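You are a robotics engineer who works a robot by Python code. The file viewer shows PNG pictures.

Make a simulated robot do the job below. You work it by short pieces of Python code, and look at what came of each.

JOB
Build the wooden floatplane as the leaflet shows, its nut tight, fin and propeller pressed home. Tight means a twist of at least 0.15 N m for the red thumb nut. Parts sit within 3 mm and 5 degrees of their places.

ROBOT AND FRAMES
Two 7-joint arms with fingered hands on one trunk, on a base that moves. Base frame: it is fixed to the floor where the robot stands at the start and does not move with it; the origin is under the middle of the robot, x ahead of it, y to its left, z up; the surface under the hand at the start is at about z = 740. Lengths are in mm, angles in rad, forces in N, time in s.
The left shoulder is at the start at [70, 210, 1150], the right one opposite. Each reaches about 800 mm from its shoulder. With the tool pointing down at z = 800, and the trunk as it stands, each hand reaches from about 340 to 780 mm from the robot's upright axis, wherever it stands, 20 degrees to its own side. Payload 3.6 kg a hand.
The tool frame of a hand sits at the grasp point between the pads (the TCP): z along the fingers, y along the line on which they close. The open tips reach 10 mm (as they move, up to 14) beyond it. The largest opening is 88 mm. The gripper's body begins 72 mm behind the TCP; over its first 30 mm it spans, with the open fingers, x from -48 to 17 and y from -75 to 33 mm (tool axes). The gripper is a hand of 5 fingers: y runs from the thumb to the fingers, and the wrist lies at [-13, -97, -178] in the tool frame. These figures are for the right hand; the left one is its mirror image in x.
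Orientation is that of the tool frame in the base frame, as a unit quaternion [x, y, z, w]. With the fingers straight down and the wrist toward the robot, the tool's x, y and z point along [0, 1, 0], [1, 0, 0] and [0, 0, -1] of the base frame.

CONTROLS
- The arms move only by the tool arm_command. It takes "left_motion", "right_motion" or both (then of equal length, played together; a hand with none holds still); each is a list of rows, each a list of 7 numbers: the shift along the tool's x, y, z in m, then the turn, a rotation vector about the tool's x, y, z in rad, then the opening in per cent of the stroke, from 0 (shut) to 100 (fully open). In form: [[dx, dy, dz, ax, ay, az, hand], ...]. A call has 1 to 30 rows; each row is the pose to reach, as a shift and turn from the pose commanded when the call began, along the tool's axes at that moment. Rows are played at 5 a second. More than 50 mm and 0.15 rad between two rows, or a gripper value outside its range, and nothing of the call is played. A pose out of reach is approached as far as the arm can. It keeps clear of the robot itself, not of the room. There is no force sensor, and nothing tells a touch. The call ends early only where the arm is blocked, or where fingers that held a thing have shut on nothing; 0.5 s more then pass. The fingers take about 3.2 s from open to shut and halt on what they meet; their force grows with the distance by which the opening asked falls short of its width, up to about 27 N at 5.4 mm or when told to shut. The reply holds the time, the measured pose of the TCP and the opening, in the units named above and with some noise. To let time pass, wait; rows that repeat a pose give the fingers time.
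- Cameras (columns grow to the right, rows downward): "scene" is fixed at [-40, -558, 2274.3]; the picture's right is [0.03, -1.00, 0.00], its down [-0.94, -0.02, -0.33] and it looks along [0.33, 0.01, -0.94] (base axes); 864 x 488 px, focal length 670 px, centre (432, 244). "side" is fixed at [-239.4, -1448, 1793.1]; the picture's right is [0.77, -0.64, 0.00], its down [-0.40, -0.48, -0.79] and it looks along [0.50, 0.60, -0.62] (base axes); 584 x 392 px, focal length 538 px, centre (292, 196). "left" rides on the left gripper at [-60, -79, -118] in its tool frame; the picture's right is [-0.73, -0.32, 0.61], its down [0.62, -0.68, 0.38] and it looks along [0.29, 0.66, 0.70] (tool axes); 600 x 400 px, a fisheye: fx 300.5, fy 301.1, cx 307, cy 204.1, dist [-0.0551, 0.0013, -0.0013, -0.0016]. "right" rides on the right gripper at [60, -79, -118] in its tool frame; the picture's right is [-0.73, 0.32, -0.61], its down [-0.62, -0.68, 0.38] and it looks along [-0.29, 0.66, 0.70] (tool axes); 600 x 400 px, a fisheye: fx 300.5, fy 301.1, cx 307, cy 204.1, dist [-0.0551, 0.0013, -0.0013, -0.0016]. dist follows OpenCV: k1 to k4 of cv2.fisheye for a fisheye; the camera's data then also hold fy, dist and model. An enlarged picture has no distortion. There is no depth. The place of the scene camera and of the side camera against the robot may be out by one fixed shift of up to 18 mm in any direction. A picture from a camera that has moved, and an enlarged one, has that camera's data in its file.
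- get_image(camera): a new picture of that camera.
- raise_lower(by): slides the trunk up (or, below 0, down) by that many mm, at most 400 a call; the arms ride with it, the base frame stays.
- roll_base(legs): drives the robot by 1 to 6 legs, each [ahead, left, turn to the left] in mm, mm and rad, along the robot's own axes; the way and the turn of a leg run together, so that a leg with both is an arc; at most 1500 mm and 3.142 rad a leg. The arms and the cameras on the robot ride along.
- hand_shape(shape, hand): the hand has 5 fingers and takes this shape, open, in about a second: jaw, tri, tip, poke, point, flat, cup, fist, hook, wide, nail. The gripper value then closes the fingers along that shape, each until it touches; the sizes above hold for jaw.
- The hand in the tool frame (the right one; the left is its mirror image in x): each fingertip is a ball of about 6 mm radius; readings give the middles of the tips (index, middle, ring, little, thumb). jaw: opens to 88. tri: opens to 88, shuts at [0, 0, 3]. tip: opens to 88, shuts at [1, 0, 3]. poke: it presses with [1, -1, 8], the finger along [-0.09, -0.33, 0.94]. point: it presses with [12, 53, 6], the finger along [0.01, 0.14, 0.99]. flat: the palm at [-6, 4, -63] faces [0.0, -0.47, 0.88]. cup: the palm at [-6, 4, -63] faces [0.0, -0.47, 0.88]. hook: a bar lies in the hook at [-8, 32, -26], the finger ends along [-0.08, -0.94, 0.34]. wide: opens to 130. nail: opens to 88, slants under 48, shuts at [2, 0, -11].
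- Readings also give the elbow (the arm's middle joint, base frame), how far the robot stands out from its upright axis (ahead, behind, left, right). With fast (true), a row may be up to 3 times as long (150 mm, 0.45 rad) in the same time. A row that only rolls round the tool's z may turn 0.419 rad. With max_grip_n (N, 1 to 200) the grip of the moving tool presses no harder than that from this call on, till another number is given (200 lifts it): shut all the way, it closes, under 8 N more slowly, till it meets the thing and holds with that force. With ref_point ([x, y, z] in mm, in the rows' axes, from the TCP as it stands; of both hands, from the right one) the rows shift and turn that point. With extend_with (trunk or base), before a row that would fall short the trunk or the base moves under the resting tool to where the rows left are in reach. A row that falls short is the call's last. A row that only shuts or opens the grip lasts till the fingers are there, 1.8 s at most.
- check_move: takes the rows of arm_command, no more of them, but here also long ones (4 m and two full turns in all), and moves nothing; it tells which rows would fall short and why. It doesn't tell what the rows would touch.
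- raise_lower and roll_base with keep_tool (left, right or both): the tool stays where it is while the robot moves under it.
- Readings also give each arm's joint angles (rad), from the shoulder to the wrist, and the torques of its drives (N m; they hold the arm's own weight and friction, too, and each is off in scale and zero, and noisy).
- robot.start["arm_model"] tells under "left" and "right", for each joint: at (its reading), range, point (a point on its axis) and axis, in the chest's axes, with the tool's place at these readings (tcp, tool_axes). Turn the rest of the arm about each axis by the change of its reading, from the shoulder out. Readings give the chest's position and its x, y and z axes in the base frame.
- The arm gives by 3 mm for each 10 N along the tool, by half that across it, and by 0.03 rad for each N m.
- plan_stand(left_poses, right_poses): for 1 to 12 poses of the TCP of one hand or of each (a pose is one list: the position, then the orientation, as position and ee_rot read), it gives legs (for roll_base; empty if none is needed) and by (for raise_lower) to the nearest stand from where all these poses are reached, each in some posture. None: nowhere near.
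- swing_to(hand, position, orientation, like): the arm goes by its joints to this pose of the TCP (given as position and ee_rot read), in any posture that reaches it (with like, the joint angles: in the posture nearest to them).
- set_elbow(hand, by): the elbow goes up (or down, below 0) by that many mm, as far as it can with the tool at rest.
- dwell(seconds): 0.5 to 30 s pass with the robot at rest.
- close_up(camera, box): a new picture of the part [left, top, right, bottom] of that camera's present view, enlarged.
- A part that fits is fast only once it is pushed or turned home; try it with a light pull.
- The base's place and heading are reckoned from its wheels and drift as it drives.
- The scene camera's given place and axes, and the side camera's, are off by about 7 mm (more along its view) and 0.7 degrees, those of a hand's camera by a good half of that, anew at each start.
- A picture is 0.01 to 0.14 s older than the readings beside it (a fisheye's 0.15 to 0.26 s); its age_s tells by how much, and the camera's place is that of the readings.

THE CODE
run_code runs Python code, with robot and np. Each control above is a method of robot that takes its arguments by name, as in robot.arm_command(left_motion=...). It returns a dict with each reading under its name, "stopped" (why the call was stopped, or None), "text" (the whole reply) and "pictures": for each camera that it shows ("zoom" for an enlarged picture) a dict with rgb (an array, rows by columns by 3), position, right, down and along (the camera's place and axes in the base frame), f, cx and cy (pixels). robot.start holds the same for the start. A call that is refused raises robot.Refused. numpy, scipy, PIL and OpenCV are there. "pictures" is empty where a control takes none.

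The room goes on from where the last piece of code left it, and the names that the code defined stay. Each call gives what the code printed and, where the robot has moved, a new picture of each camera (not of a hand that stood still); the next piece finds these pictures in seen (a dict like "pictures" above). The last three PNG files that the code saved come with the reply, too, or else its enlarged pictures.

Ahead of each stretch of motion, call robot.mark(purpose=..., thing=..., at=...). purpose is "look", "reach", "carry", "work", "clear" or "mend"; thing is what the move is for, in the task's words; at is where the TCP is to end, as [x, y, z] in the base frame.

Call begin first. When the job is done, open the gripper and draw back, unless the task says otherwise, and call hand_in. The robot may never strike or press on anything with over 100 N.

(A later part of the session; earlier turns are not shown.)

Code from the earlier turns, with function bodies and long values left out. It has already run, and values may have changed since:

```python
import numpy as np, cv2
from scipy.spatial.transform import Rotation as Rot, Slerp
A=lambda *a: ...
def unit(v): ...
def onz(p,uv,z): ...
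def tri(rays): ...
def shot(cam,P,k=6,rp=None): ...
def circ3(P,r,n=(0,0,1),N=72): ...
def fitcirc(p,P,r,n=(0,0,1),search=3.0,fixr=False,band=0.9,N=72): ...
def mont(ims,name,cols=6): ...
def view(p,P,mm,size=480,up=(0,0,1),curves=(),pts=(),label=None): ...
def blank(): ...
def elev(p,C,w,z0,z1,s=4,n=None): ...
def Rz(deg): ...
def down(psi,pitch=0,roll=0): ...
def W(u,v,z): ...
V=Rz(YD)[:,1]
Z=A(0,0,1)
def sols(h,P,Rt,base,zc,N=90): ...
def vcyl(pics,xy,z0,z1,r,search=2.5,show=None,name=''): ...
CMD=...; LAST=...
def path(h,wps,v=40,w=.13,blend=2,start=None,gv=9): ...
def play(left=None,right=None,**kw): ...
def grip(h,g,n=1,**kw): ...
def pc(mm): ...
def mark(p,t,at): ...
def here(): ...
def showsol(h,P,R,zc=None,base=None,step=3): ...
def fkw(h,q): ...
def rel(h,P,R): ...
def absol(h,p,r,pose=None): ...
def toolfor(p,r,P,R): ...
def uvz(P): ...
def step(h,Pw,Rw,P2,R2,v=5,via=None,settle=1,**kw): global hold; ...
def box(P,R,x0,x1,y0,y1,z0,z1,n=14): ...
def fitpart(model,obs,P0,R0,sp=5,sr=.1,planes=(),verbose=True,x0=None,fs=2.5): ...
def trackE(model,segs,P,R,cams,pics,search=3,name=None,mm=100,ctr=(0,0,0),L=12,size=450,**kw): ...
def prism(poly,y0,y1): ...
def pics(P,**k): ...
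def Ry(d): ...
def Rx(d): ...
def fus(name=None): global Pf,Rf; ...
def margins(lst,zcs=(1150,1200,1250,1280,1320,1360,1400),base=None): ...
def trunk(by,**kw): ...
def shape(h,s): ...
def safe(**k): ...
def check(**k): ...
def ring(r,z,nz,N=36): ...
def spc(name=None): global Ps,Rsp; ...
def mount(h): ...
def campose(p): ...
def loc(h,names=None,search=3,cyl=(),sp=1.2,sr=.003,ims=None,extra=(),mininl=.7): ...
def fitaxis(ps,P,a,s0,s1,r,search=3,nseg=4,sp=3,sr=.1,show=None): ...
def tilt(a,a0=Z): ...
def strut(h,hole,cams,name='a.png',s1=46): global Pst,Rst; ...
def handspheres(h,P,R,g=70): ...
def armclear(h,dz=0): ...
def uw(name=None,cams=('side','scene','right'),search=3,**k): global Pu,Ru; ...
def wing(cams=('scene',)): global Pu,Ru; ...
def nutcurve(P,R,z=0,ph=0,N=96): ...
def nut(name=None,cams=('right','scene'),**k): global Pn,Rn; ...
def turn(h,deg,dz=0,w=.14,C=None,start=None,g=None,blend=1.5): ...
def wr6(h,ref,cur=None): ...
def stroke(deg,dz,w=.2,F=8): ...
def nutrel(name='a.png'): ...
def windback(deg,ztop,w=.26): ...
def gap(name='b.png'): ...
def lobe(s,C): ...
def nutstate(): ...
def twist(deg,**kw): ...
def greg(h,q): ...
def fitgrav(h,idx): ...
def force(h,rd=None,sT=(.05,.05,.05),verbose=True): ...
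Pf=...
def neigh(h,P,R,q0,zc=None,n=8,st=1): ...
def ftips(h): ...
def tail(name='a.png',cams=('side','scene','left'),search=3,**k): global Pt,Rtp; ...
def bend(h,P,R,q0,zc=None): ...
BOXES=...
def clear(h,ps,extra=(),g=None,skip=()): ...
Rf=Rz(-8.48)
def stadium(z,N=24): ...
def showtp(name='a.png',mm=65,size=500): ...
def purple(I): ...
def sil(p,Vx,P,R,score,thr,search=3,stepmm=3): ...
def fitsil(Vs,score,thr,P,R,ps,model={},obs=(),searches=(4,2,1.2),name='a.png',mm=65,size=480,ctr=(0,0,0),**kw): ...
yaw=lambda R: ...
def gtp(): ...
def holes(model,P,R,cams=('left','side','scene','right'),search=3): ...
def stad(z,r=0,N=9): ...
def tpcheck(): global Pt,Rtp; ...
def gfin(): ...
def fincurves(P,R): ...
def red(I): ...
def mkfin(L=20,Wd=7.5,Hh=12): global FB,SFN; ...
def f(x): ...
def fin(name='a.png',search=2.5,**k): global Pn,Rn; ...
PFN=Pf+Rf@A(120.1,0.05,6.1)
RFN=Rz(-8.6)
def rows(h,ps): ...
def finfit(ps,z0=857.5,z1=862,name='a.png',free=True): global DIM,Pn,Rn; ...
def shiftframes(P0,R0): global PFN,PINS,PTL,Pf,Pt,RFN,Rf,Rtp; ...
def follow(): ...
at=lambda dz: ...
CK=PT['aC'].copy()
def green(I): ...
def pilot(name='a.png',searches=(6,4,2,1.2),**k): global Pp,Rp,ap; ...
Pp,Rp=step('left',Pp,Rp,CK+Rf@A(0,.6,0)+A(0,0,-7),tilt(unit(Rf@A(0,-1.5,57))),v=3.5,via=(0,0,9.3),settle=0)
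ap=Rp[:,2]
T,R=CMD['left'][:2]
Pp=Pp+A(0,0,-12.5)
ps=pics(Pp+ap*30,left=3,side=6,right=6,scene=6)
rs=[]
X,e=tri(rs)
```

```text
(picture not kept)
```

```python
PR=A(533.2,-543.2,776);loc('right');loc('left',sp=1)
ps=pics(PR,left=6,right=4,scene=6)
mont([view(p,PR,60,520,label=p['cam'])[0] for p in ps],'a.png')
mont([elev(shot('right',PR,6),PR,70,745,805,s=8),elev(ps[0],PR,70,745,805,s=8)],'b.png');blank()
NH=Pf+Rf@A(-98,0,-22);Rins=np.stack([-Rf[:,1],-Z,Rf[:,0]],1);print(NH,np.linalg.det(Rins))
for zc in(1265,1330,1400):
  for du in(-140,-105):
    print(zc,du);showsol('left',NH+Rf[:,0]*(du+98),Rins,zc=zc,step=4)
```

```text
3 -0.87 -1.34 -1.03] m 0.07 elbow [ 130.  468. -159.]
  br 1 [-0.94  0.01  0.09  2.13 -2.76  0.27 -0.35] m 0.10 elbow [-164.  217. -204.]
  br 1 [-0.93  0.42 -0.17  2.13  2.37  0.38  1.08] m 0.23 elbow [-140.  334. -192.]
  br 1 [-0.85  0.65 -0.35  2.13  2.18  0.58  1.43] m 0.30 elbow [-103.  391. -185.]
  br 1 [-0.7   0.87 -0.6   2.13  2.14  0.78  1.66] m 0.39 elbow [ -51.  435. -177.]
  br 1 [-0.41  1.03 -0.99  2.13  2.15  0.99  1.83] m 0.39 elbow [  11.  463. -169.]
  br 1 [ 0.07  1.11 -1.56  2.13  2.21  1.2   1.99] m 0.22 elbow [  79.  473. -163.]
  br 1 [ 0.55  1.04 -2.13  2.13  2.29  1.39  2.15] m 0.02 elbow [ 147.  464. -158.]
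1265 -105
  br 0 [-0.83  0.01  0.09  2.11  0.28 -0.36  2.9 ] m 0.11 elbow [-140.  218. -228.]
  br 0 [-0.82  0.37 -0.14  2.11 -0.49 -0.4  -2.36] m 0.33 elbow [-124.  318. -217.]
  br 0 [-0.76  0.6  -0.32  2.11 -0.76 -0.55 -1.92] m 0.39 elbow [ -91.  377. -206.]
  br 0 [-0.63  0.81 -0.55  2.11 -0.86 -0.73 -1.63] m 0.41 elbow [ -44.  425. -193.]
  br 0 [-0.38  0.99 -0.9   2.11 -0.88 -0.92 -1.41] m 0.41 elbow [  15.  457. -180.]
  br 0 [ 0.05  1.09 -1.42  2.11 -0.85 -1.11 -1.22] m 0.30 elbow [  81.  471. -167.]
  br 0 [ 0.55  1.06 -2.    2.11 -0.78 -1.29 -1.04] m 0.12 elbow [ 148.  466. -155.]
  br 0 [-0.83 -0.05  0.12  2.11  0.4  -0.38  2.73] m 0.10 elbow [-139.  201. -229.]
  br 1 [-0.83  0.01  0.09  2.11 -2.86  0.36 -0.25] m 0.00 elbow [-140.  218. -228.]
  br 1 [-0.8   0.48 -0.22  2.11  2.49  0.47  1.03] m 0.35 elbow [-110.  349. -212.]
  br 1 [-0.71  0.71 -0.42  2.11  2.32  0.64  1.38] m 0.41 elbow [ -69.  403. -200.]
  br 1 [-0.53  0.91 -0.7   2.11  2.27  0.83  1.62] m 0.41 elbow [ -15.  443. -187.]
  br 1 [-0.19  1.06 -1.14  2.11  2.28  1.02  1.83] m 0.40 elbow [  47.  466. -173.]
  br 1 [ 0.31  1.09 -1.72  2.11  2.32  1.2   2.01] m 0.21 elbow [ 114.  471. -161.]
  br 1 [ 0.74  0.99 -2.24  2.11  2.4   1.38  2.19] m 0.04 elbow [ 180.  457. -150.]
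1330 -140
  br 0 [-0.83  0.02  0.07  1.85  0.72 -0.13  2.44] m 0.17 elbow [-139.  220. -229.]
  br 0 [-0.82  0.24 -0.1   1.85 -0.92 -0.16 -2.03] m 0.33 elbow [-132.  281. -224.]
  br 0 [-0.78  0.45 -0.29  1.85 -1.18 -0.36 -1.59] m 0.37 elbow [-109.  338. -219.]
  br 0 [-0.68  0.65 -0.52  1.85 -1.19 -0.58 -1.4 ] m 0.48 elbow [ -71.  386. -213.]
  br 0 [-0.49  0.82 -0.82  1.85 -1.14 -0.79 -1.26] m 0.63 elbow [ -22.  422. -207.]
  br 0 [-0.2   0.94 -1.22  1.85 -1.06 -0.99 -1.12] m 0.42 elbow [  36.  443. -202.]
  br 0 [ 0.17  0.96 -1.7   1.85 -0.96 -1.18 -0.99] m 0.23 elbow [  97.  447. -197.]
  br 0 [ 0.51  0.88 -2.15  1.85 -0.84 -1.36 -0.84] m 0.05 elbow [ 157.  434. -194.]
  br 0 [-0.82 -0.03  0.12  1.85  0.94 -0.17  2.18] m 0.12 elbow [-138.  205. -230.]
  br 1 [-0.83  0.02  0.07  1.85 -2.42  0.13 -0.7 ] m 0.17 elbow [-139.  220. -229.]
  br 1 [-0.82  0.29 -0.15  1.85  2.1   0.21  1.29] m 0.34 elbow [-128.  296. -223.]
  br 1 [-0.76  0.5  -0.35  1.85  1.95  0.42  1.61] m 0.39 elbow [-101.  351. -217.]
  br 1 [-0.64  0.7  -0.59  1.85  1.96  0.63  1.78] m 0.51 elbow [ -60.  397. -211.]
  br 1 [-0.43  0.86 -0.91  1.85  2.02  0.84  1.92] m 0.58 elbow [  -8.  429. -206.]
  br 1 [-0.11  0.95 -1.34  1.85  2.1   1.04  2.05] m 0.38 elbow [  51.  446. -200.]
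  br 1 [ 0.26  0.95 -1.82  1.85  2.21  1.23  2.19] m 0.18 elbow [ 112.  445. -196.]
  br 1 [ 0.58  0.85 -2.24  1.85  2.33  1.4   2.34] m 0.01 elbow [ 171.  428. -194.]
1330 -105
  br 0 [-0.73  0.02  0.07  1.83  0.45 -0.19  2.72] m 0.17 elbow [-116.  221. -247.]
  br 0 [-0.72  0.29 -0.16  1.83 -0.74 -0.24 -2.15] m 0.43 elbow [-106.  296. -240.]
  br 0 [-0.66  0.5  -0.36  1.83 -1.   -0.42 -1.7 ] m 0.49 elbow [ -80.  351. -233.]
  br 0 [-0.54  0.69 -0.6   1.83 -1.05 -0.62 -1.46] m 0.61 elbow [ -39.  396. -223.]
  br 0 [-0.33  0.85 -0.92  1.83 -1.02 -0.81 -1.28] m 0.60 elbow [  12.  427. -213.]
  br 0 [-0.02  0.94 -1.35  1.83 -0.95 -1.   -1.13] m 0.41 elbow [  70.  444. -203.]
  br 0 [ 0.35  0.94 -1.82  1.83 -0.86 -1.18 -0.97] m 0.24 elbow [ 130.  443. -194.]
  br 0 [ 0.66  0.84 -2.24  1.83 -0.75 -1.34 -0.8 ] m 0.07 elbow [ 188.  426. -186.]
  br 0 [-0.73 -0.03  0.11  1.83  0.64 -0.22  2.48] m 0.12 elbow [-115.  206. -248.]
  br 1 [-0.73  0.02  0.07  1.83 -2.7   0.19 -0.42] m 0.17 elbow [-116.  221. -247.]
  br 1 [-0.71  0.35 -0.2   1.83  2.3   0.28  1.15] m 0.44 elbow [-101.  310. -239.]
  br 1 [-0.64  0.55 -0.41  1.83  2.12  0.47  1.51] m 0.51 elbow [ -71.  363. -230.]
  br 1 [-0.5   0.74 -0.67  1.83  2.1   0.66  1.73] m 0.65 elbow [ -27.  405. -221.]
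  br 1 [-0.26  0.88 -1.02  1.83  2.14  0.86  1.9 ] m 0.56 elbow [  26.  433. -211.]
  br 1 [ 0.07  0.95 -1.47  1.83  2.21  1.04  2.06] m 0.37 elbow [  85.  445. -201.]
  br 1 [ 0.43  0.92 -1.94  1.83  2.31  1.22  2.21] m 0.19 elbow [ 145.  440. -192.]
  br 1 [ 0.72  0.81 -2.33  1.83  2.43  1.38  2.38] m 0.04 elbow [ 202.  419. -185.]
1400 -140
  br 0 [-0.67  0.03  0.05  1.51  2.51 -0.12  0.65] m 0.18 elbow [-101.  223. -258.]
  br 0 [-0.66  0.26 -0.21  1.51 -1.95 -0.21 -0.93] m 0.41 elbow [ -92.  286. -253.]
  br 0 [-0.59  0.44 -0.44  1.51 -1.62 -0.4  -1.07] m 0.56 elbow [ -69.  331. -249.]
  br 0 [-0.48  0.59 -0.71  1.51 -1.44 -0.6  -1.05] m 0.68 elbow [ -34.  368. -245.]
  br 0 [-0.3   0.72 -1.02  1.51 -1.29 -0.79 -0.99] m 0.62 elbow [   9.  395. -241.]
  br 0 [-0.06  0.78 -1.39  1.51 -1.14 -0.97 -0.9 ] m 0.44 elbow [  58.  408. -238.]
  br 0 [ 0.2   0.78 -1.79  1.51 -0.99 -1.14 -0.79] m 0.27 elbow [ 109.  407. -235.]
  br 0 [ 0.43  0.71 -2.15  1.51 -0.84 -1.3  -0.67] m 0.12 elbow [ 158.  393. -233.]
  br 0 [-0.65 -0.11  0.21  1.51  1.88 -0.24  1.13] m 0.04 elbow [ -96.  185. -260.]
  br 1 [-0.67  0.03  0.05  1.51 -0.63  0.12 -2.5 ] m 0.18 elbow [-101.  223. -258.]
  br 1 [-0.66  0.22 -0.16  1.51  1.02  0.17  2.33] m 0.37 elbow [ -95.  274. -254.]
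  br 1 [-0.61  0.4  -0.38  1.51  1.46  0.36  2.08] m 0.54 elbow [ -76.  320. -250.]
  br 1 [-0.51  0.56 -0.63  1.51  1.66  0.55  2.08] m 0.64 elbow [ -44.  360. -246.]
  br 1 [-0.35  0.69 -0.94  1.51  1.82  0.74  2.13] m 0.67 elbow [  -2.  389. -242.]
  br 1 [-0.12  0.77 -1.3   1.51  1.96  0.93  2.22] m 0.49 elbow [  46.  406. -238.]
  br 1 [ 0.14  0.79 -1.69  1.51  2.11  1.1   2.32] m 0.31 elbow [  96.  409. -235.]
  br 1 [ 0.38  0.73 -2.07  1.51  2.26  1.26  2.44] m 0.15 elbow [ 146.  398. -233.]
  br 1 [ 0.57  0.62 -2.39  1.51  2.43  1.4   2.58] m 0.01 elbow [ 191.  373. -232.]
1400 -105
  br 0 [-0.59  0.03  0.05  1.49  2.01 -0.07  1.15] m 0.18 elbow [ -80.  223. -271.]
  br 0 [-0.58  0.22 -0.16  1.49 -1.76 -0.13 -1.17] m 0.37 elbow [ -74.  273. -267.]
  br 0 [-0.53  0.39 -0.39  1.49 -1.51 -0.33 -1.22] m 0.54 elbow [ -55.  320. -262.]
  br 0 [-0.43  0.55 -0.64  1.49 -1.36 -0.52 -1.15] m 0.70 elbow [ -24.  359. -255.]
  br 0 [-0.27  0.68 -0.95  1.49 -1.24 -0.7  -1.06] m 0.71 elbow [  17.  387. -248.]
  br 0 [-0.04  0.76 -1.3   1.49 -1.11 -0.88 -0.96] m 0.53 elbow [  64.  404. -241.]
  br 0 [ 0.21  0.78 -1.69  1.49 -0.97 -1.05 -0.84] m 0.36 elbow [ 114.  406. -235.]
  br 0 [ 0.45  0.72 -2.07  1.49 -0.83 -1.2  -0.71] m 0.21 elbow [ 163.  395. -229.]
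  br 0 [ 0.64  0.61 -2.39  1.49 -0.67 -1.33 -0.56] m 0.08 elbow [ 207.  371. -224.]
  br 0 [-0.58 -0.06  0.16  1.49  1.69 -0.17  1.37] m 0.09 elbow [ -77.  198. -272.]
  br 1 [-0.59  0.03  0.05  1.49 -1.13  0.07 -1.99] m 0.18 elbow [ -80.  223. -271.]
  br 1 [-0.58  0.22 -0.16  1.49  1.38  0.13  1.98] m 0.37 elbow [ -74.  273. -267.]
  br 1 [-0.53  0.39 -0.39  1.49  1.64  0.33  1.92] m 0.54 elbow [ -55.  320. -262.]
  br 1 [-0.43  0.55 -0.64  1.49  1.78  0.52  1.99] m 0.70 elbow [ -24.  359. -255.]
  br 1 [-0.27  0.68 -0.95  1.49  1.91  0.7   2.08] m 0.71 elbow [  17.  387. -248.]
  br 1 [-0.04  0.76 -1.3   1.49  2.03  0.88  2.18] m 0.53 elbow [  64.  404. -241.]
  br 1 [ 0.21  0.78 -1.69  1.49  2.17  1.05  2.3 ] m 0.36 elbow [ 114.  406. -235.]
  br 1 [ 0.45  0.72 -2.07  1.49  2.31  1.2   2.43] m 0.21 elbow [ 163.  395. -229.]
  br 1 [ 0.64  0.61 -2.39  1.49  2.47  1.33  2.58] m 0.08 elbow [ 207.  371. -224.]
  br 1 [-0.58 -0.06  0.16  1.49 -1.45  0.17 -1.77] m 0.09 elbow [ -77.  198. -272.]
at 350 s; pictures: a.png, b.png, z.png
```

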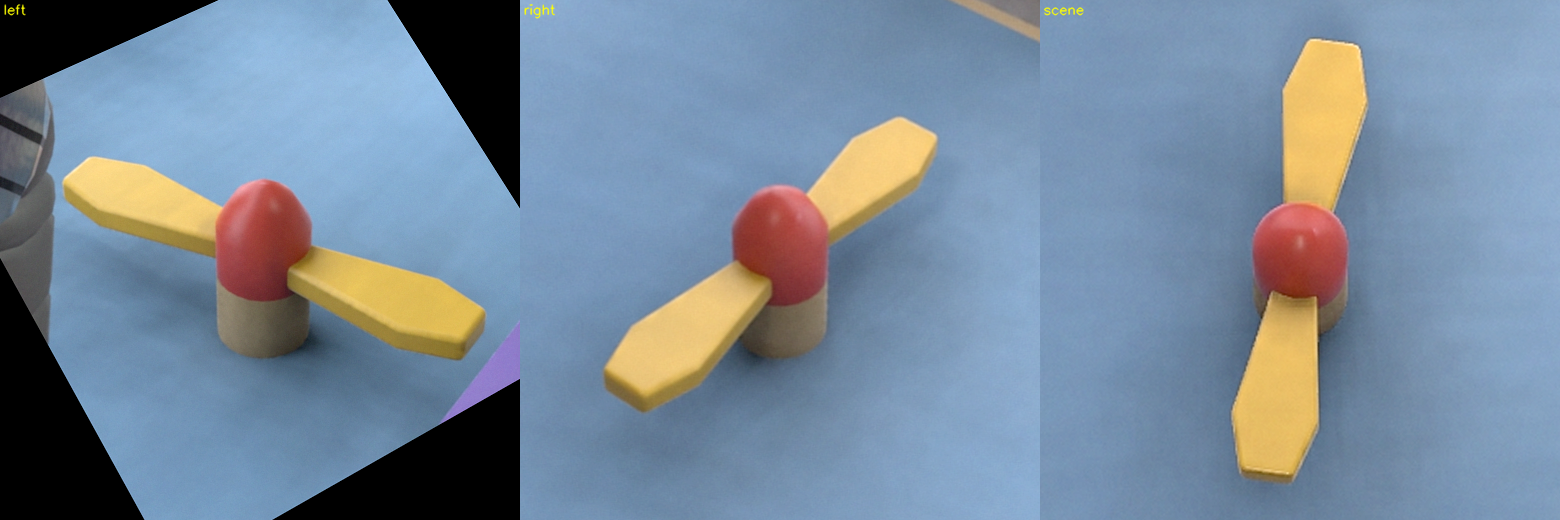

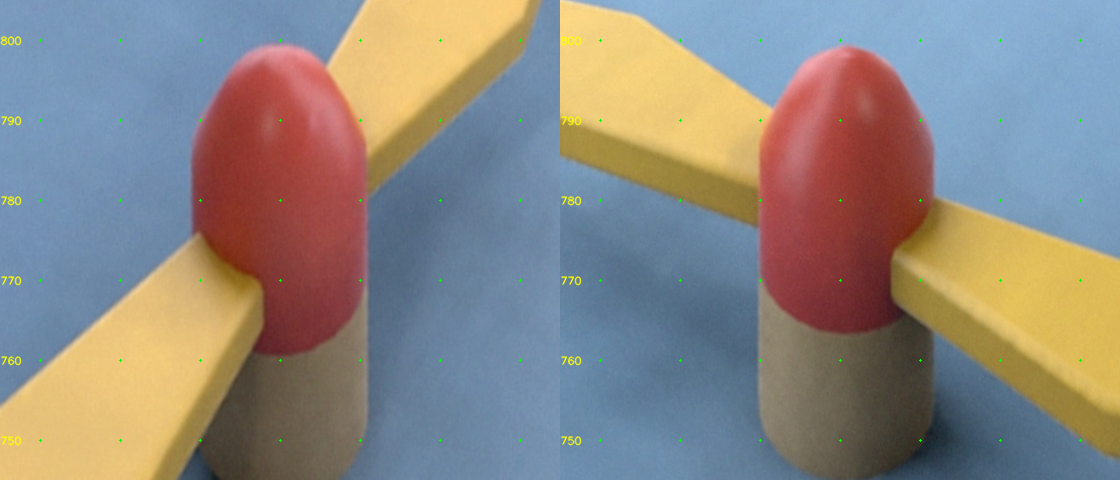

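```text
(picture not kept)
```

```python
xy=vcyl(ps,PR,760,768,10.9,1.5,name='holder')
vs=view(ps[2],PR,60,520)[1];pts=A([onz(vs,q,779.8) for q in[(268,39),(319,44),(327,101),(243,90),(191,408),(279,420),(254,475),(200,468)]])
cen=pts.mean(0);d=pts[:4].mean(0)-pts[4:].mean(0);Rpr=Rz(np.degrees(np.arctan2(d[1],d[0])));print(cen,yaw(Rpr),((pts-cen)@Rpr)[:,:2].T)
Ppr=A(*xy,769.3)
BOXES['pilot']=(46,70,-12,12,850,886);BOXES['tp']=(100,140,-60,60,850,857)
T,R=CMD['left'][:2];mark('clear','pilot',T+A(0,0,50));grip('left',pc(34))
Rg=down(yaw(Rpr)-90);G=Ppr+A(0,0,12.3)+Rg[:,1]*.5;H=G+A(0,0,36);mark('reach','propeller',G)
ps=path('left',[(T+A(0,0,30),None,None,10),(T+A(0,0,58)-V*15,down(-88,-12),None,18),(W(105,-150,905),down(-95,-3),pc(38),30),(H+A(0,0,22),Rg,pc(40),25),(H,Rg,pc(40),10)])
clear('left',ps,extra=[((0,25,3),12),((35,10,-50),22)]);safe(left=ps+[ps[-1]])
follow()
X=CK+A(0,0,23.3);rs=[]
for p in pics(X,side=6,right=6,scene=6):
    c=campose(p)[0];Q,rr,inl=fitcirc(p,X,11.5,c-X,search=3,fixr=True);print(p['cam'],Q-X,inl)
tips=ftips('left')[[0,1,4]]
mont([view(p,Ppr+A(0,0,20),60,400,pts=tips,curves=[circ3(Ppr,10.9,Z,24)],label=p['cam'])[0] for p in pics(Ppr+A(0,0,20),left=2,side=6,right=4,scene=6)],'a.png');blank()
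```

```text
holder [ 533.05 -543.72] res [-0.19 -0.33  0.36] r [10.78 10.45 10.98]
[ 533.31 -543.29  779.8 ] -7.564248249067324 [[ 53.23  53.69  39.78  39.7  -39.61 -39.59 -53.55 -53.65]
 [  5.96  -5.98  -9.84   9.86  10.26 -10.04  -6.31   6.1 ]]
left P [ 491.23 -333.24  876.05] ypr [-84.21 -16.8    2.62] err [ 1.09 -1.28 -0.79] [0.28 0.28 0.15] w 31.7 q [ 1.4   0.95 -1.96  1.66  1.63 -0.74 -0.72] zc 1265.3 t 351.5
clear {'uw': (19.3, 0, 7), 'nut': (26.0, 0, 7), 'fus': (6.6, 0, 8), 'pins': (35.4, 0, 8), 'fin': (-3.3, 0, 9), 'pilot': (-0.1, 0, 8), 'tp': (27.5, 0, 8)}
check 19 every row is in reach
left P [ 532.42 -545.16  814.45] ypr [-97.5   -0.56  -0.15] err [-0.56 -0.94 -3.15] [0.58 0.08 0.06] w 37.5 q [ 1.11  0.32 -1.69  0.94  2.04 -0.79 -1.29] zc 1263.8 t 355.5
scene Rt[ 0.1  -0.01  0.  ] dR[0.1  0.04 0.  ]
part P [ 433.99 -321.05  887.  ] yaw,pitch,roll [-8.83  0.    0.  ] holes 0.02 edges 0/0 sd [0.24 0.07 0.02] [0.01 0.01 0.17]
[  0.81   1.24 887.  ]
side [-0.73 -1.85 -2.78] 0.7916666666666666
right [-0.89 -1.12 -2.92] 0.9027777777777778
scene [-1.06 -0.48 -0.48] 0.6111111111111112
at 355 s; pictures: scene, left, side, a.png, z.png
```

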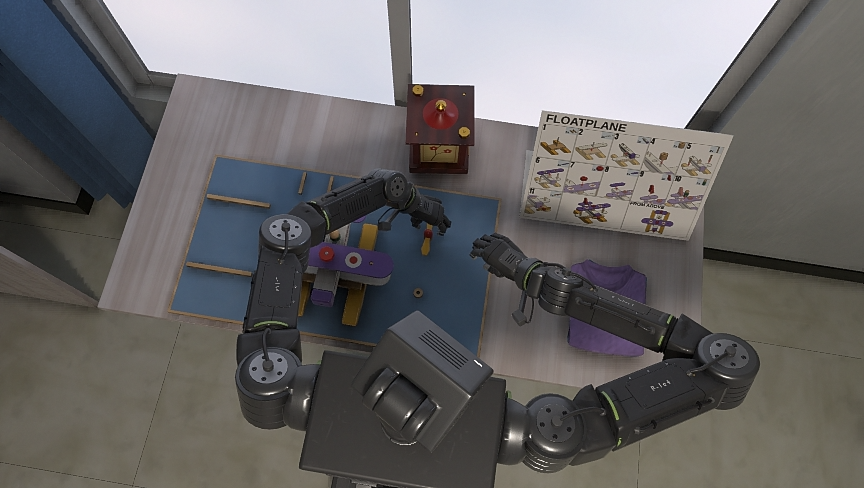

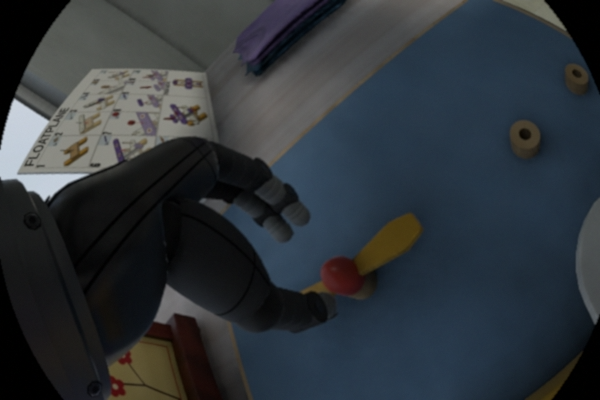

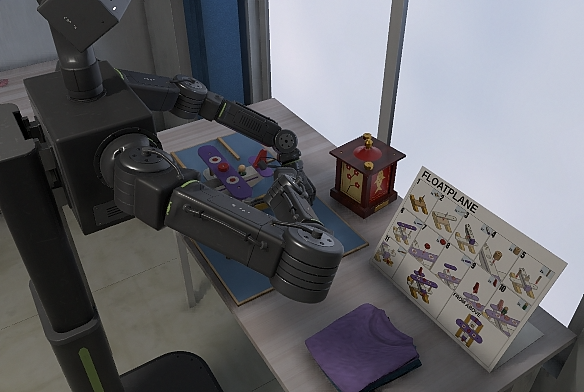

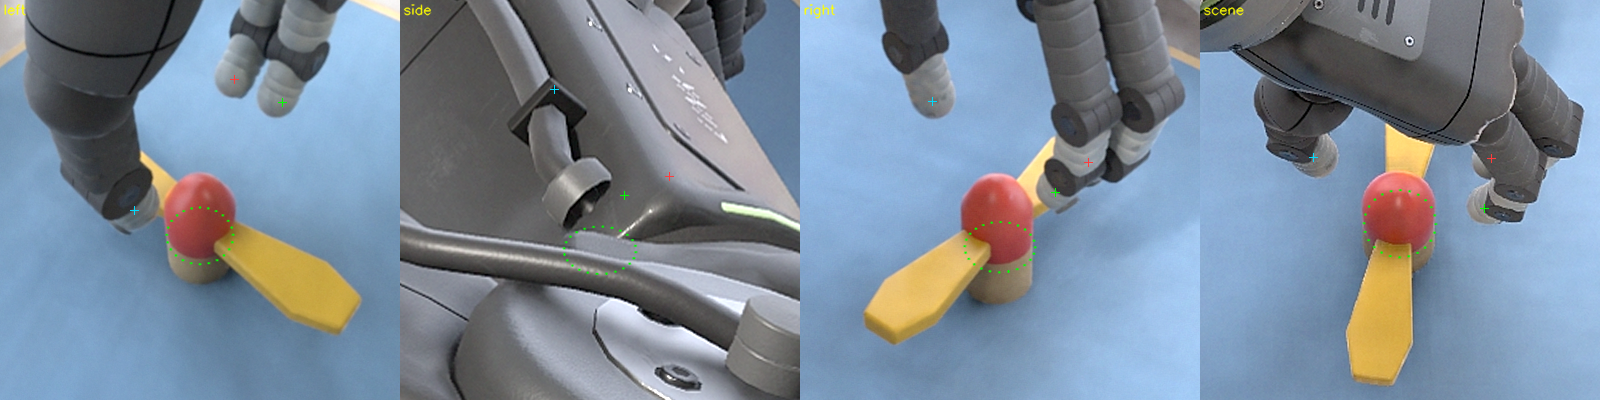

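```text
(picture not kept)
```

```python
def yellow(I): return (np.minimum(I[...,0],I[...,1]*1.3)-I[...,2]*1.25)/(I.sum(-1)/3+10)
BL=[(9.5,5.6),(39.7,10.),(53.6,6.1)]
VBL=[A([(s*x,t*y,z) for x,y in BL for t in(-1,1) for z in(5.5,10.5)]) for s in(1,-1)]
VHB=np.vstack([circ3((0,0,z),r,Z,40) for z,r in((0,10.9),(15,10.9),(22,7.3),(26,3.5),(28,.3))])
Ppr=A(533.3,-543.3,769.3);loc('right');loc('left',search=4,sp=2.5)
ps=pics(Ppr+A(0,0,10),left=2,right=4,scene=6)
P2,R2=fitsil(VBL,yellow,.25,Ppr,Rpr,ps,name='a.png',mm=60,ctr=(0,0,10),sr=A(.002,.002,.05),searches=(2,1.2))
mont([view(p,Ppr+A(0,0,12),25,400,curves=[Ppr+VHB],label=p['cam'])[0] for p in pics(Ppr+A(0,0,10),left=5,right=6,scene=6)],'b.png');blank()
Pn=PFN+A(0,0,.4);Rn=RFN;finfit(pics(Pn+A(0,0,2),side=6,right=6),z0=857,z1=857,free=False,name=None)
```

```text
right loc [ 0.08 -0.94 -0.09] [ 0.05  0.03 -0.01] res 0.25 hoF hoN uL uR udL udR
left loc [-0.35  0.51 -0.  ] [ 0.    0.   -0.01] res 0.0 hoF
part P [ 532.58 -543.35  769.67] yaw,pitch,roll [-7.61  0.2   0.01] holes None edges 114/134 sd [0.05 0.03 0.06] [0.11 0.09 0.05]
pins []
fin [-0.6  -1.35  1.39] [-0.09  0.26 -2.61] dims [19.81  7.76 12.09] inl 47/75 off [-0.   0.   0.   0.2 -0.1 -0.4]
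at 355 s; pictures: a.png, b.png, z.png
```

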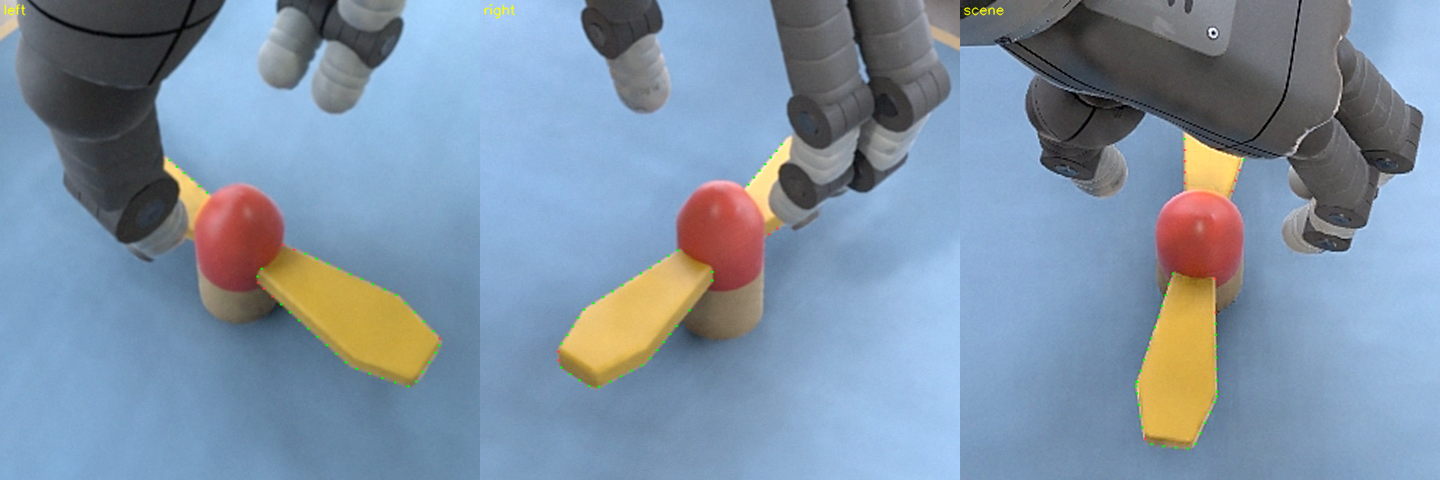

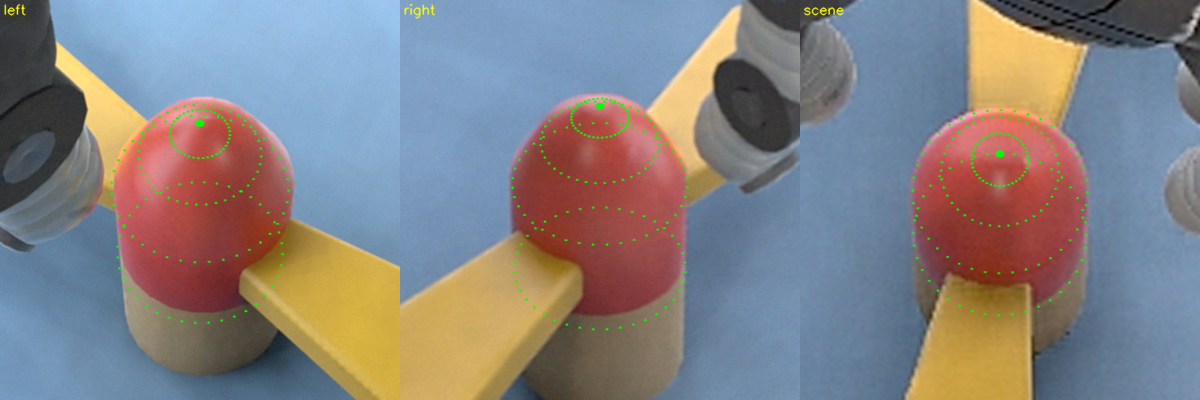

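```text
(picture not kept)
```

```python
VBL=[A([(s*x,t*y,z) for x,y in BL for t in(-1,1) for z in(3.8,8.8)]) for s in(1,-1)]
VHB=np.vstack([circ3((0,0,z),r,Z,40) for z,r in((0,10.95),(14,10.95),(21,7.3),(24.8,3.5),(26.3,.3))])
Ppr=A(532.8,-543.35,771.4);Rpr=Rz(-7.6)
CMD['left'][0]=CMD['left'][0]+A(0,0,-.5)
Rg=down(-97.6,1.5);G=Ppr+A(0,0,12)+Rg[:,1]*.4;mark('reach','propeller',G)
ps=path('left',[(G+A(0,0,7),Rg,pc(35),9),(G,Rg,pc(31),4)]);safe(left=ps+[ps[-1]])
loc('left',search=3,sp=1.5);tips=ftips('left')[[0,1,4]];print((tips-Ppr)@Rg)
mont([view(p,Ppr+A(0,0,12),35,450,pts=tips,curves=[Ppr+VHB],label=p['cam'])[0] for p in pics(Ppr+A(0,0,10),left=3,right=6,scene=6)],'b.png');blank()
```

```text
check 8 every row is in reach
left P [ 532.53 -544.46  782.35] ypr [-97.61   1.17  -0.38] err [-0.22 -0.71 -1.06] [ 0.37  0.34 -0.02] w 29.4 q [ 1.01  0.25 -1.61  0.76  2.08 -0.83 -1.46] zc 1263.8 t 357.9
left loc [ 0.46 -0.   -0.35] [-0.   -0.01 -0.  ] res 0.0 hoF
[[ -5.94  22.05  -8.35]
 [  7.46  22.15  -8.15]
 [  0.66 -21.35  -8.85]]
at 358 s; pictures: scene, left, side, b.png, z.png
```

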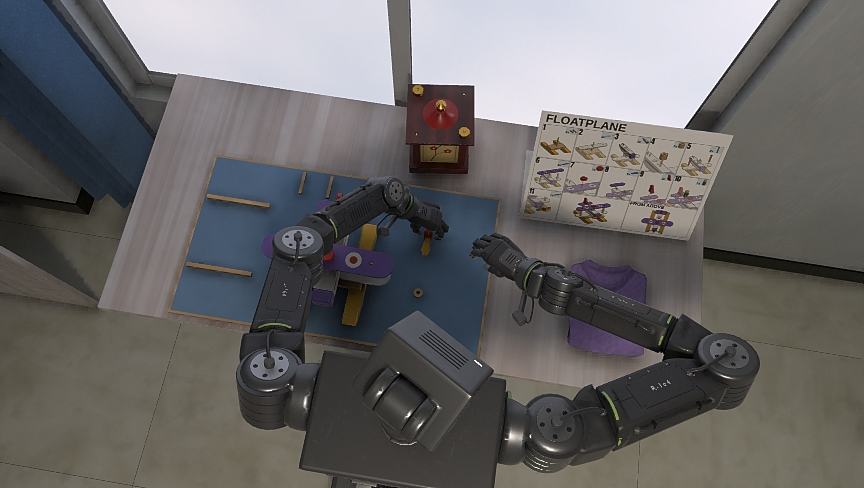

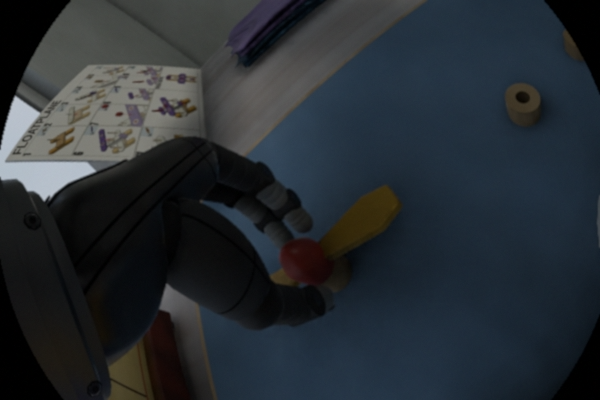

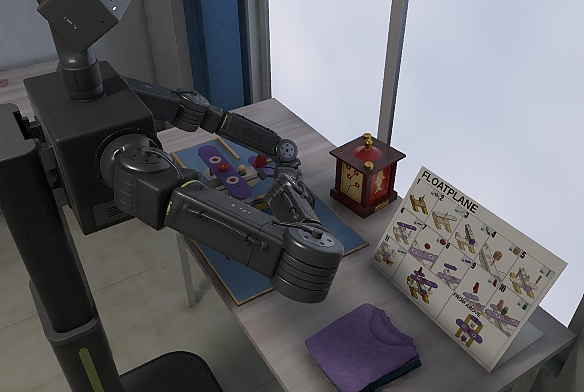

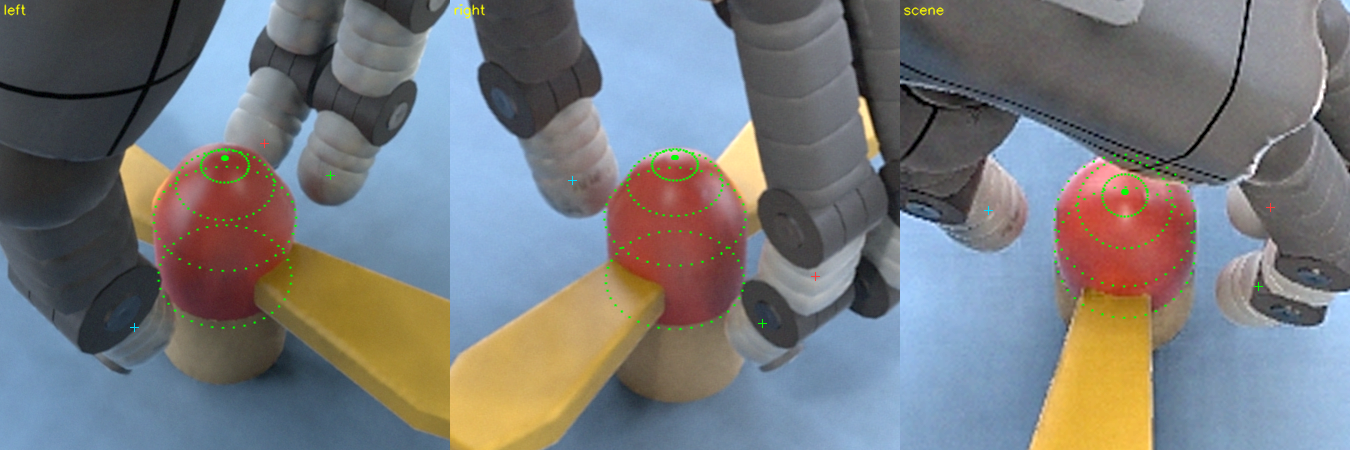

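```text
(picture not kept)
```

```python
T,R=CMD['left'][:2];T2=T+A(0,0,1.)-R[:,0]*.6
play(left=[(T2,R,pc(25)),(T2,R,0),(T2,R,0)],max_grip_n=12);print(LAST['left_fingertips']);force('left')
hold=rel('left',Ppr,Rpr);mark('carry','propeller',NH-Rf[:,0]*12)
ps=path('left',[(T2+A(0,0,18),None,None,5),(T2+A(0,0,36),None,None,9)]);play(left=ps+[ps[-1]])
loc('left',search=3,sp=1.5);Ppr,Rpr=absol('left',*hold)
def prop(name='a.png',searches=(4,2,1.2),mm=60,size=480,**k):
    global Ppr,Rpr
    ps=pics(Ppr,**k);P0,R0=Ppr,Rpr;P,R=P0,R0
    for it,se in enumerate(searches):
        pls=[sum([sil(p,Vx,P,R,yellow,.25,se) for Vx in VBL],[])+sil(p,VHB,P,R,red,.45,se,1.5) for p in ps];P,R=fitpart({},[],P0,R0,planes=sum(pls,[]),verbose=it==len(searches)-1)
    Ppr,Rpr=P,R;p_,r_=rel('left',P,R);print('in hand',p_,-r_[:,2]*57.3)
    if name: mont([view(p,P,mm,size,curves=[A([q for m,q,n in pl if abs((P+R@m-q)@n)<.3] or [P]),A([q for m,q,n in pl if abs((P+R@m-q)@n)>=.3] or [P])],label=p['cam'])[0] for p,pl in zip(ps,pls)],name,3)
prop(left=2,right=4,scene=6);blank();print(LAST['left_fingertips'])
```

```text
left P [ 531.63 -543.05  781.65] ypr [-97.61   1.17  -0.38] err [-0.99  0.62 -2.41] [ 0.38  0.35 -0.02] w 16.7 q [ 1.01  0.26 -1.61  0.76  2.08 -0.83 -1.46] zc 1263.8 t 359.8
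[[-7.1, 14.2, 3.1], [7.6, 13.1, 3.2], [21.1, -5.2, -50.7], [30.3, -5.8, -56.1], [-0.4, -14.1, 1.3]]
on left hand: F(u,v,z) [0.14 0.93 0.06] T [0.   0.02 0.03] sd [0.38 0.49 0.79 0.04]
left P [ 533.43 -543.46  818.95] ypr [-97.61   1.17  -0.38] err [ 0.81  0.21 -1.11] [ 0.38  0.35 -0.02] w 16.3 q [ 1.1   0.34 -1.67  0.95  2.07 -0.8  -1.32] zc 1263.5 t 361.8
left loc [ 0.56  1.24 -0.85] [ 0.01 -0.03 -0.04] res 0.01 hoF
part P [ 532.73 -543.9   807.34] yaw,pitch,roll [-5.82  0.22  1.26] holes None edges 130/208 sd [0.04 0.05 0.06] [0.27 0.11 0.06]
in hand [-0.26  1.2  11.91] [-0.3  -2.73 57.23]
[[-7.1, 14.2, 3.1], [7.6, 13.1, 3.2], [20.9, -3.8, -55.4], [31.2, -4.7, -59.1], [-0.4, -14.1, 1.3]]
at 362 s; pictures: scene, left, side, a.png, z.png
```

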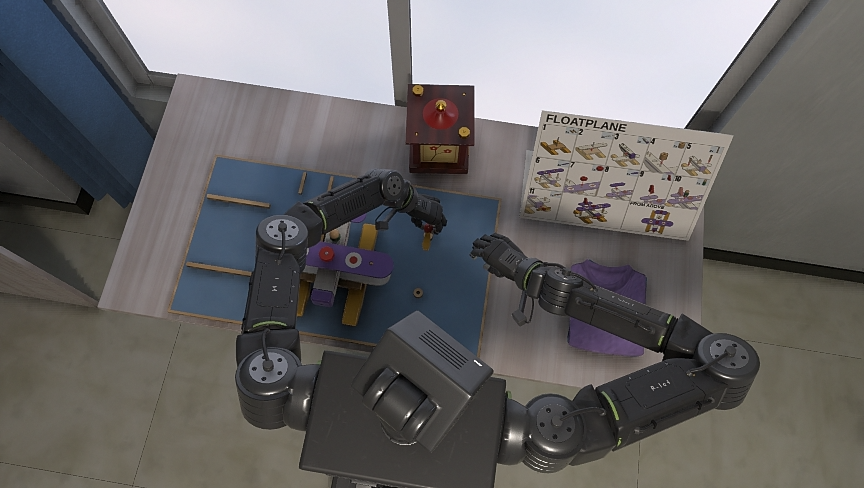

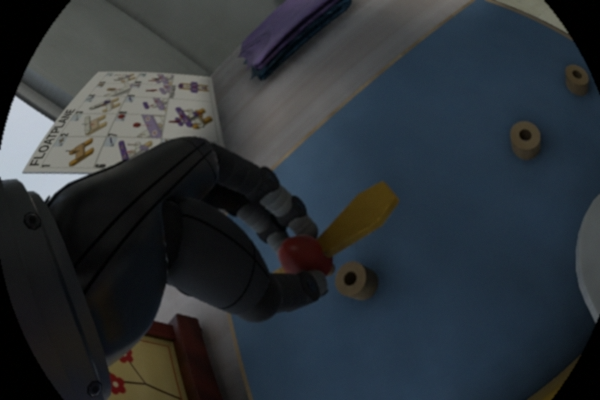

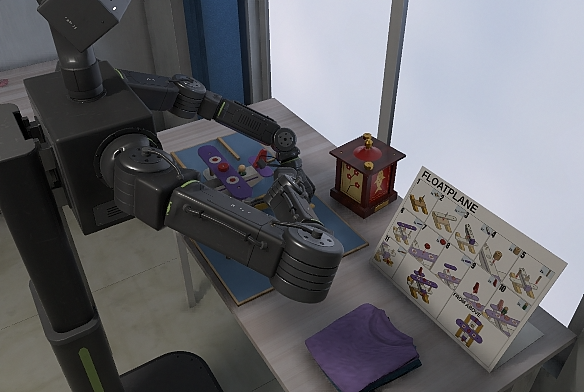

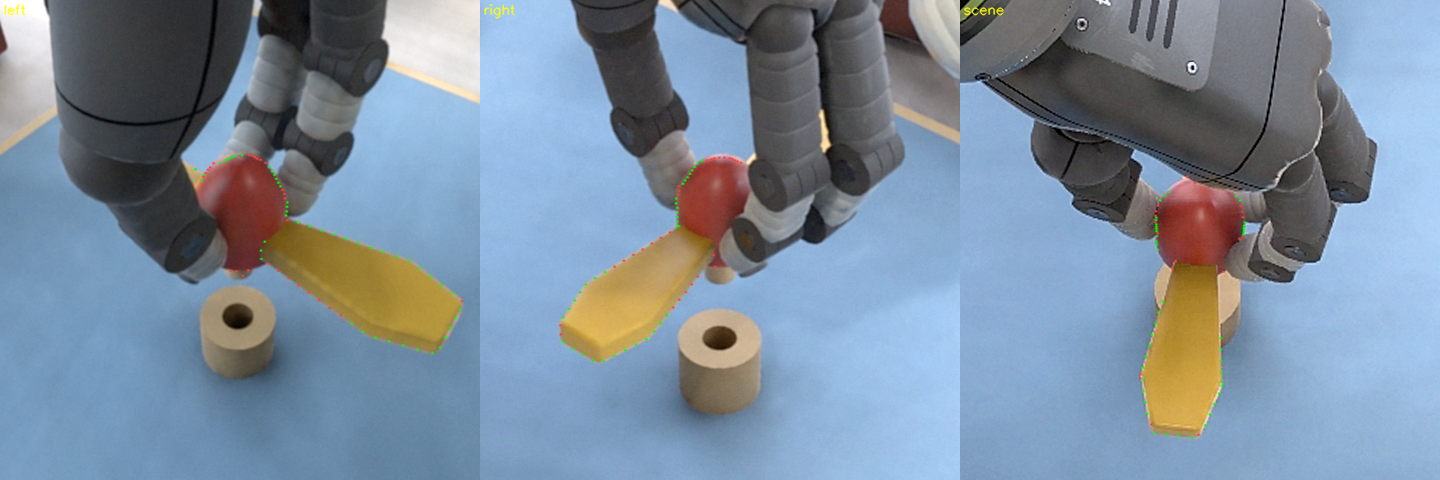

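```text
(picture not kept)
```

```python
hold=rel('left',Ppr,Rpr);NH=Pf+Rf@A(-98,0,-22);FX,FY=Rf[:,0],Rf[:,1]
RPN=np.stack([-FY,Z,-FX],1);print(np.linalg.det(RPN))
T0,R0=CMD['left'][:2];T,R=toolfor(*hold,NH-FX*30,RPN);print(uvz(T),R.T@Rf)
SL=Slerp([0,1],Rot.from_matrix(A([R0,R])));sl=lambda s:SL(s).as_matrix()
psL=path('left',[(W(105,-205,900),sl(.06),None,22),(W(0,-195,945),sl(.3),None,28),(W(-120,-140,925),sl(.65),None,28),(T-FX*14-FY*25+A(0,0,25),sl(.97),None,26),(T-FX*6,R,None,14),(T,R,None,5)],w=.13)
clear('left',psL,extra=[((x,0,6),10) for x in(-48,-25,25,48)]+[((0,0,22),5),((0,25,-30),15),((35,10,-50),22)],g=20)
PSD=Pf+Rf@A(-8,-46,0);PSD[2]=897.5
margins([('r%d %d'%(a,p),'right',PSD,down(a,p)) for a in(50,60,70) for p in(8,15,25)],zcs=(1265,))
RSD=down(60,15)
psR=path('right',[(PSD-V*40+A(0,0,35),RSD,0,26),(PSD+A(0,0,12),RSD,0,14)]);psR=[tuple(CMD['right'])]*(len(psL)-len(psR))+psR
clear('right',psR,extra=[((0,6,3),6),((0,-7,3),6),((-23,6,0),6),((5,17,-15),9)],g=2)
print([round(min(np.linalg.norm(a-b)-ra-rb for a,ra in handspheres('left',*l[:2])+[(l[0],55)] for b,rb in handspheres('right',*r[:2])+[(r[0],30)])) for l,r in zip(psL,psR)])
check(left=psL,right=psR)
```

```text
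0.9999999999996817
[-138.68    1.13  830.29] [[-0.01 -1.   -0.03]
 [-0.05  0.03 -1.  ]
 [ 1.   -0.   -0.05]]
clear {'uw': (32.6, 6, 8), 'fus': (14.9, 24, 12), 'flL': (36.0, 24, 8), 'flR': (33.2, 24, 11), 'mat': (38.5, 24, 13)}
r50 8       0.21
r50 15      0.26
r50 25      0.32
r60 8       0.22
r60 15      0.28
r60 25      0.34
r70 8       0.22
r70 15      0.28
r70 25      0.34
clear {'uw': (11.8, 24, 9), 'nut': (18.4, 24, 8)}
[164, 152, 137, 122, 105, 84, 65, 54, 55, 61, 67, 65, 62, 63, 68, 73, 78, 84, 89, 93, 92, 90, 85, 78, 75]
check 25 left hand would fall short: row 16, 17, 18, 19, 20, 21, 22, 23, 24, 25 (row 16: joint 3, 4, 6 at its end (1 is at the shoulder); short by 25.0 mm and 0.122 rad; another posture of the arm reaches the last pose; with extend_with the robot looks for a place from which the rows are in reach)
at 362 s; pictures: scene, side
```

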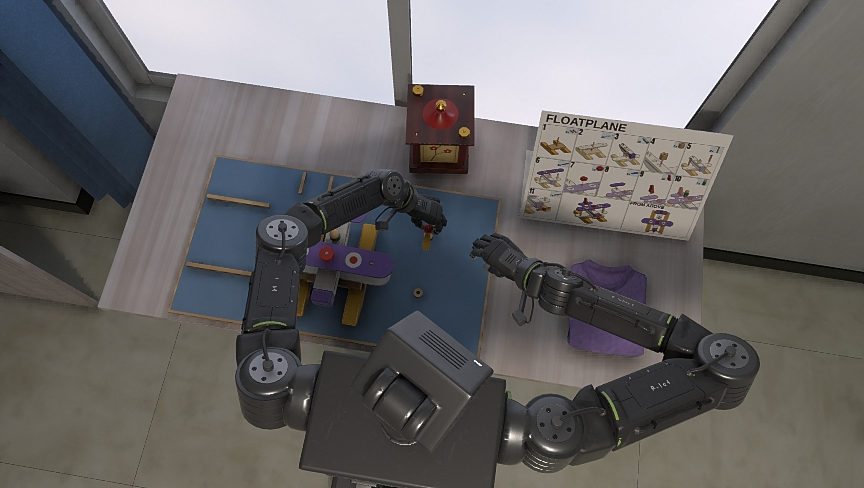

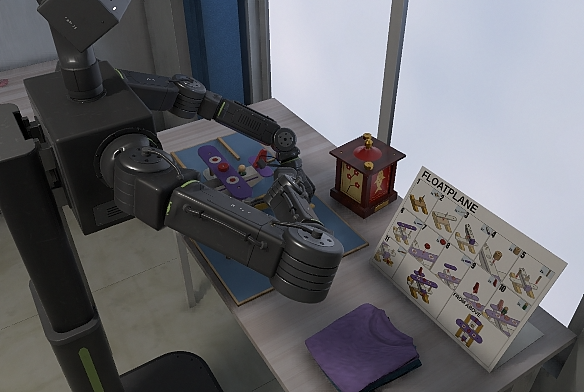

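```python
o=sols('left',T,R,here(),1264);q,m,E=o[0];ok=m>.2;i=np.argmin(np.linalg.norm(q-A(-.35,1.,-1.,2.1,-.9,-.95,-1.35),axis=1));q1=q[i];print(q1,m[i])
q0=A(LAST['left_joint angles'])
def jpath(qs,n=16):
    ts=np.linspace(0,1,len(qs));qs=A(qs);return [fkw('left',A([np.interp(t,ts,qs[:,k]) for k in range(7)])) for t in np.linspace(0,1,n+1)]
J=jpath([q0,q1],12)
for p,r,Ps in J: print(uvz(p).round(),'z',(Rf.T@r[:,2]).round(2),'y',(Rf.T@r[:,1]).round(2),'wrist',uvz(Ps[5]).round(),'elbow',uvz(Ps[3]).round())
```

```text
[-0.4   1.05 -0.98  2.17 -0.89 -1.01 -1.41] 0.34589232697416294
[ 127. -202.  816.] z [-0.   -0.02 -1.  ] y [ 0.02 -1.    0.02] wrist [ 140. -101.  992.] elbow [ -79.   40. 1127.]
[  80. -176.  766.] z [ 0.02  0.08 -1.  ] y [-0.12 -0.99 -0.08] wrist [100. -96. 951.] elbow [-101.   57. 1098.]
[  36. -150.  726.] z [ 0.08  0.16 -0.98] y [-0.25 -0.95 -0.17] wrist [ 58. -90. 918.] elbow [-127.   73. 1074.]
[  -3. -124.  695.] z [ 0.16  0.23 -0.96] y [-0.36 -0.89 -0.27] wrist [ 15. -83. 893.] elbow [-156.   90. 1055.]
[-37. -99. 673.] z [ 0.26  0.28 -0.93] y [-0.45 -0.82 -0.37] wrist [-29. -76. 875.] elbow [-187.  106. 1040.]
[-64. -75. 661.] z [ 0.37  0.31 -0.88] y [-0.51 -0.72 -0.47] wrist [-72. -67. 864.] elbow [-219.  122. 1031.]
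[-87. -52. 658.] z [ 0.49  0.32 -0.81] y [-0.54 -0.62 -0.57] wrist [-113.  -59.  859.] elbow [-251.  137. 1027.]
[-103.  -32.  664.] z [ 0.61  0.32 -0.72] y [-0.53 -0.51 -0.68] wrist [-153.  -50.  860.] elbow [-283.  152. 1028.]
[-115.  -15.  680.] z [ 0.73  0.3  -0.62] y [-0.5  -0.39 -0.78] wrist [-191.  -41.  867.] elbow [-312.  166. 1034.]
[-124.   -3.  705.] z [ 0.83  0.25 -0.49] y [-0.43 -0.27 -0.86] wrist [-226.  -33.  878.] elbow [-339.  179. 1045.]
[-129.    4.  739.] z [ 0.92  0.19 -0.35] y [-0.33 -0.15 -0.93] wrist [-258.  -25.  893.] elbow [-363.  192. 1059.]
[-133.    6.  781.] z [ 0.97  0.1  -0.2 ] y [-0.2  -0.05 -0.98] wrist [-286.  -18.  912.] elbow [-383.  204. 1076.]
[-137.    0.  830.] z [ 1.   -0.01 -0.04] y [-0.04  0.03 -1.  ] wrist [-311.  -13.  935.] elbow [-399.  215. 1096.]
at 362 s; pictures: none, as the robot has not moved
```

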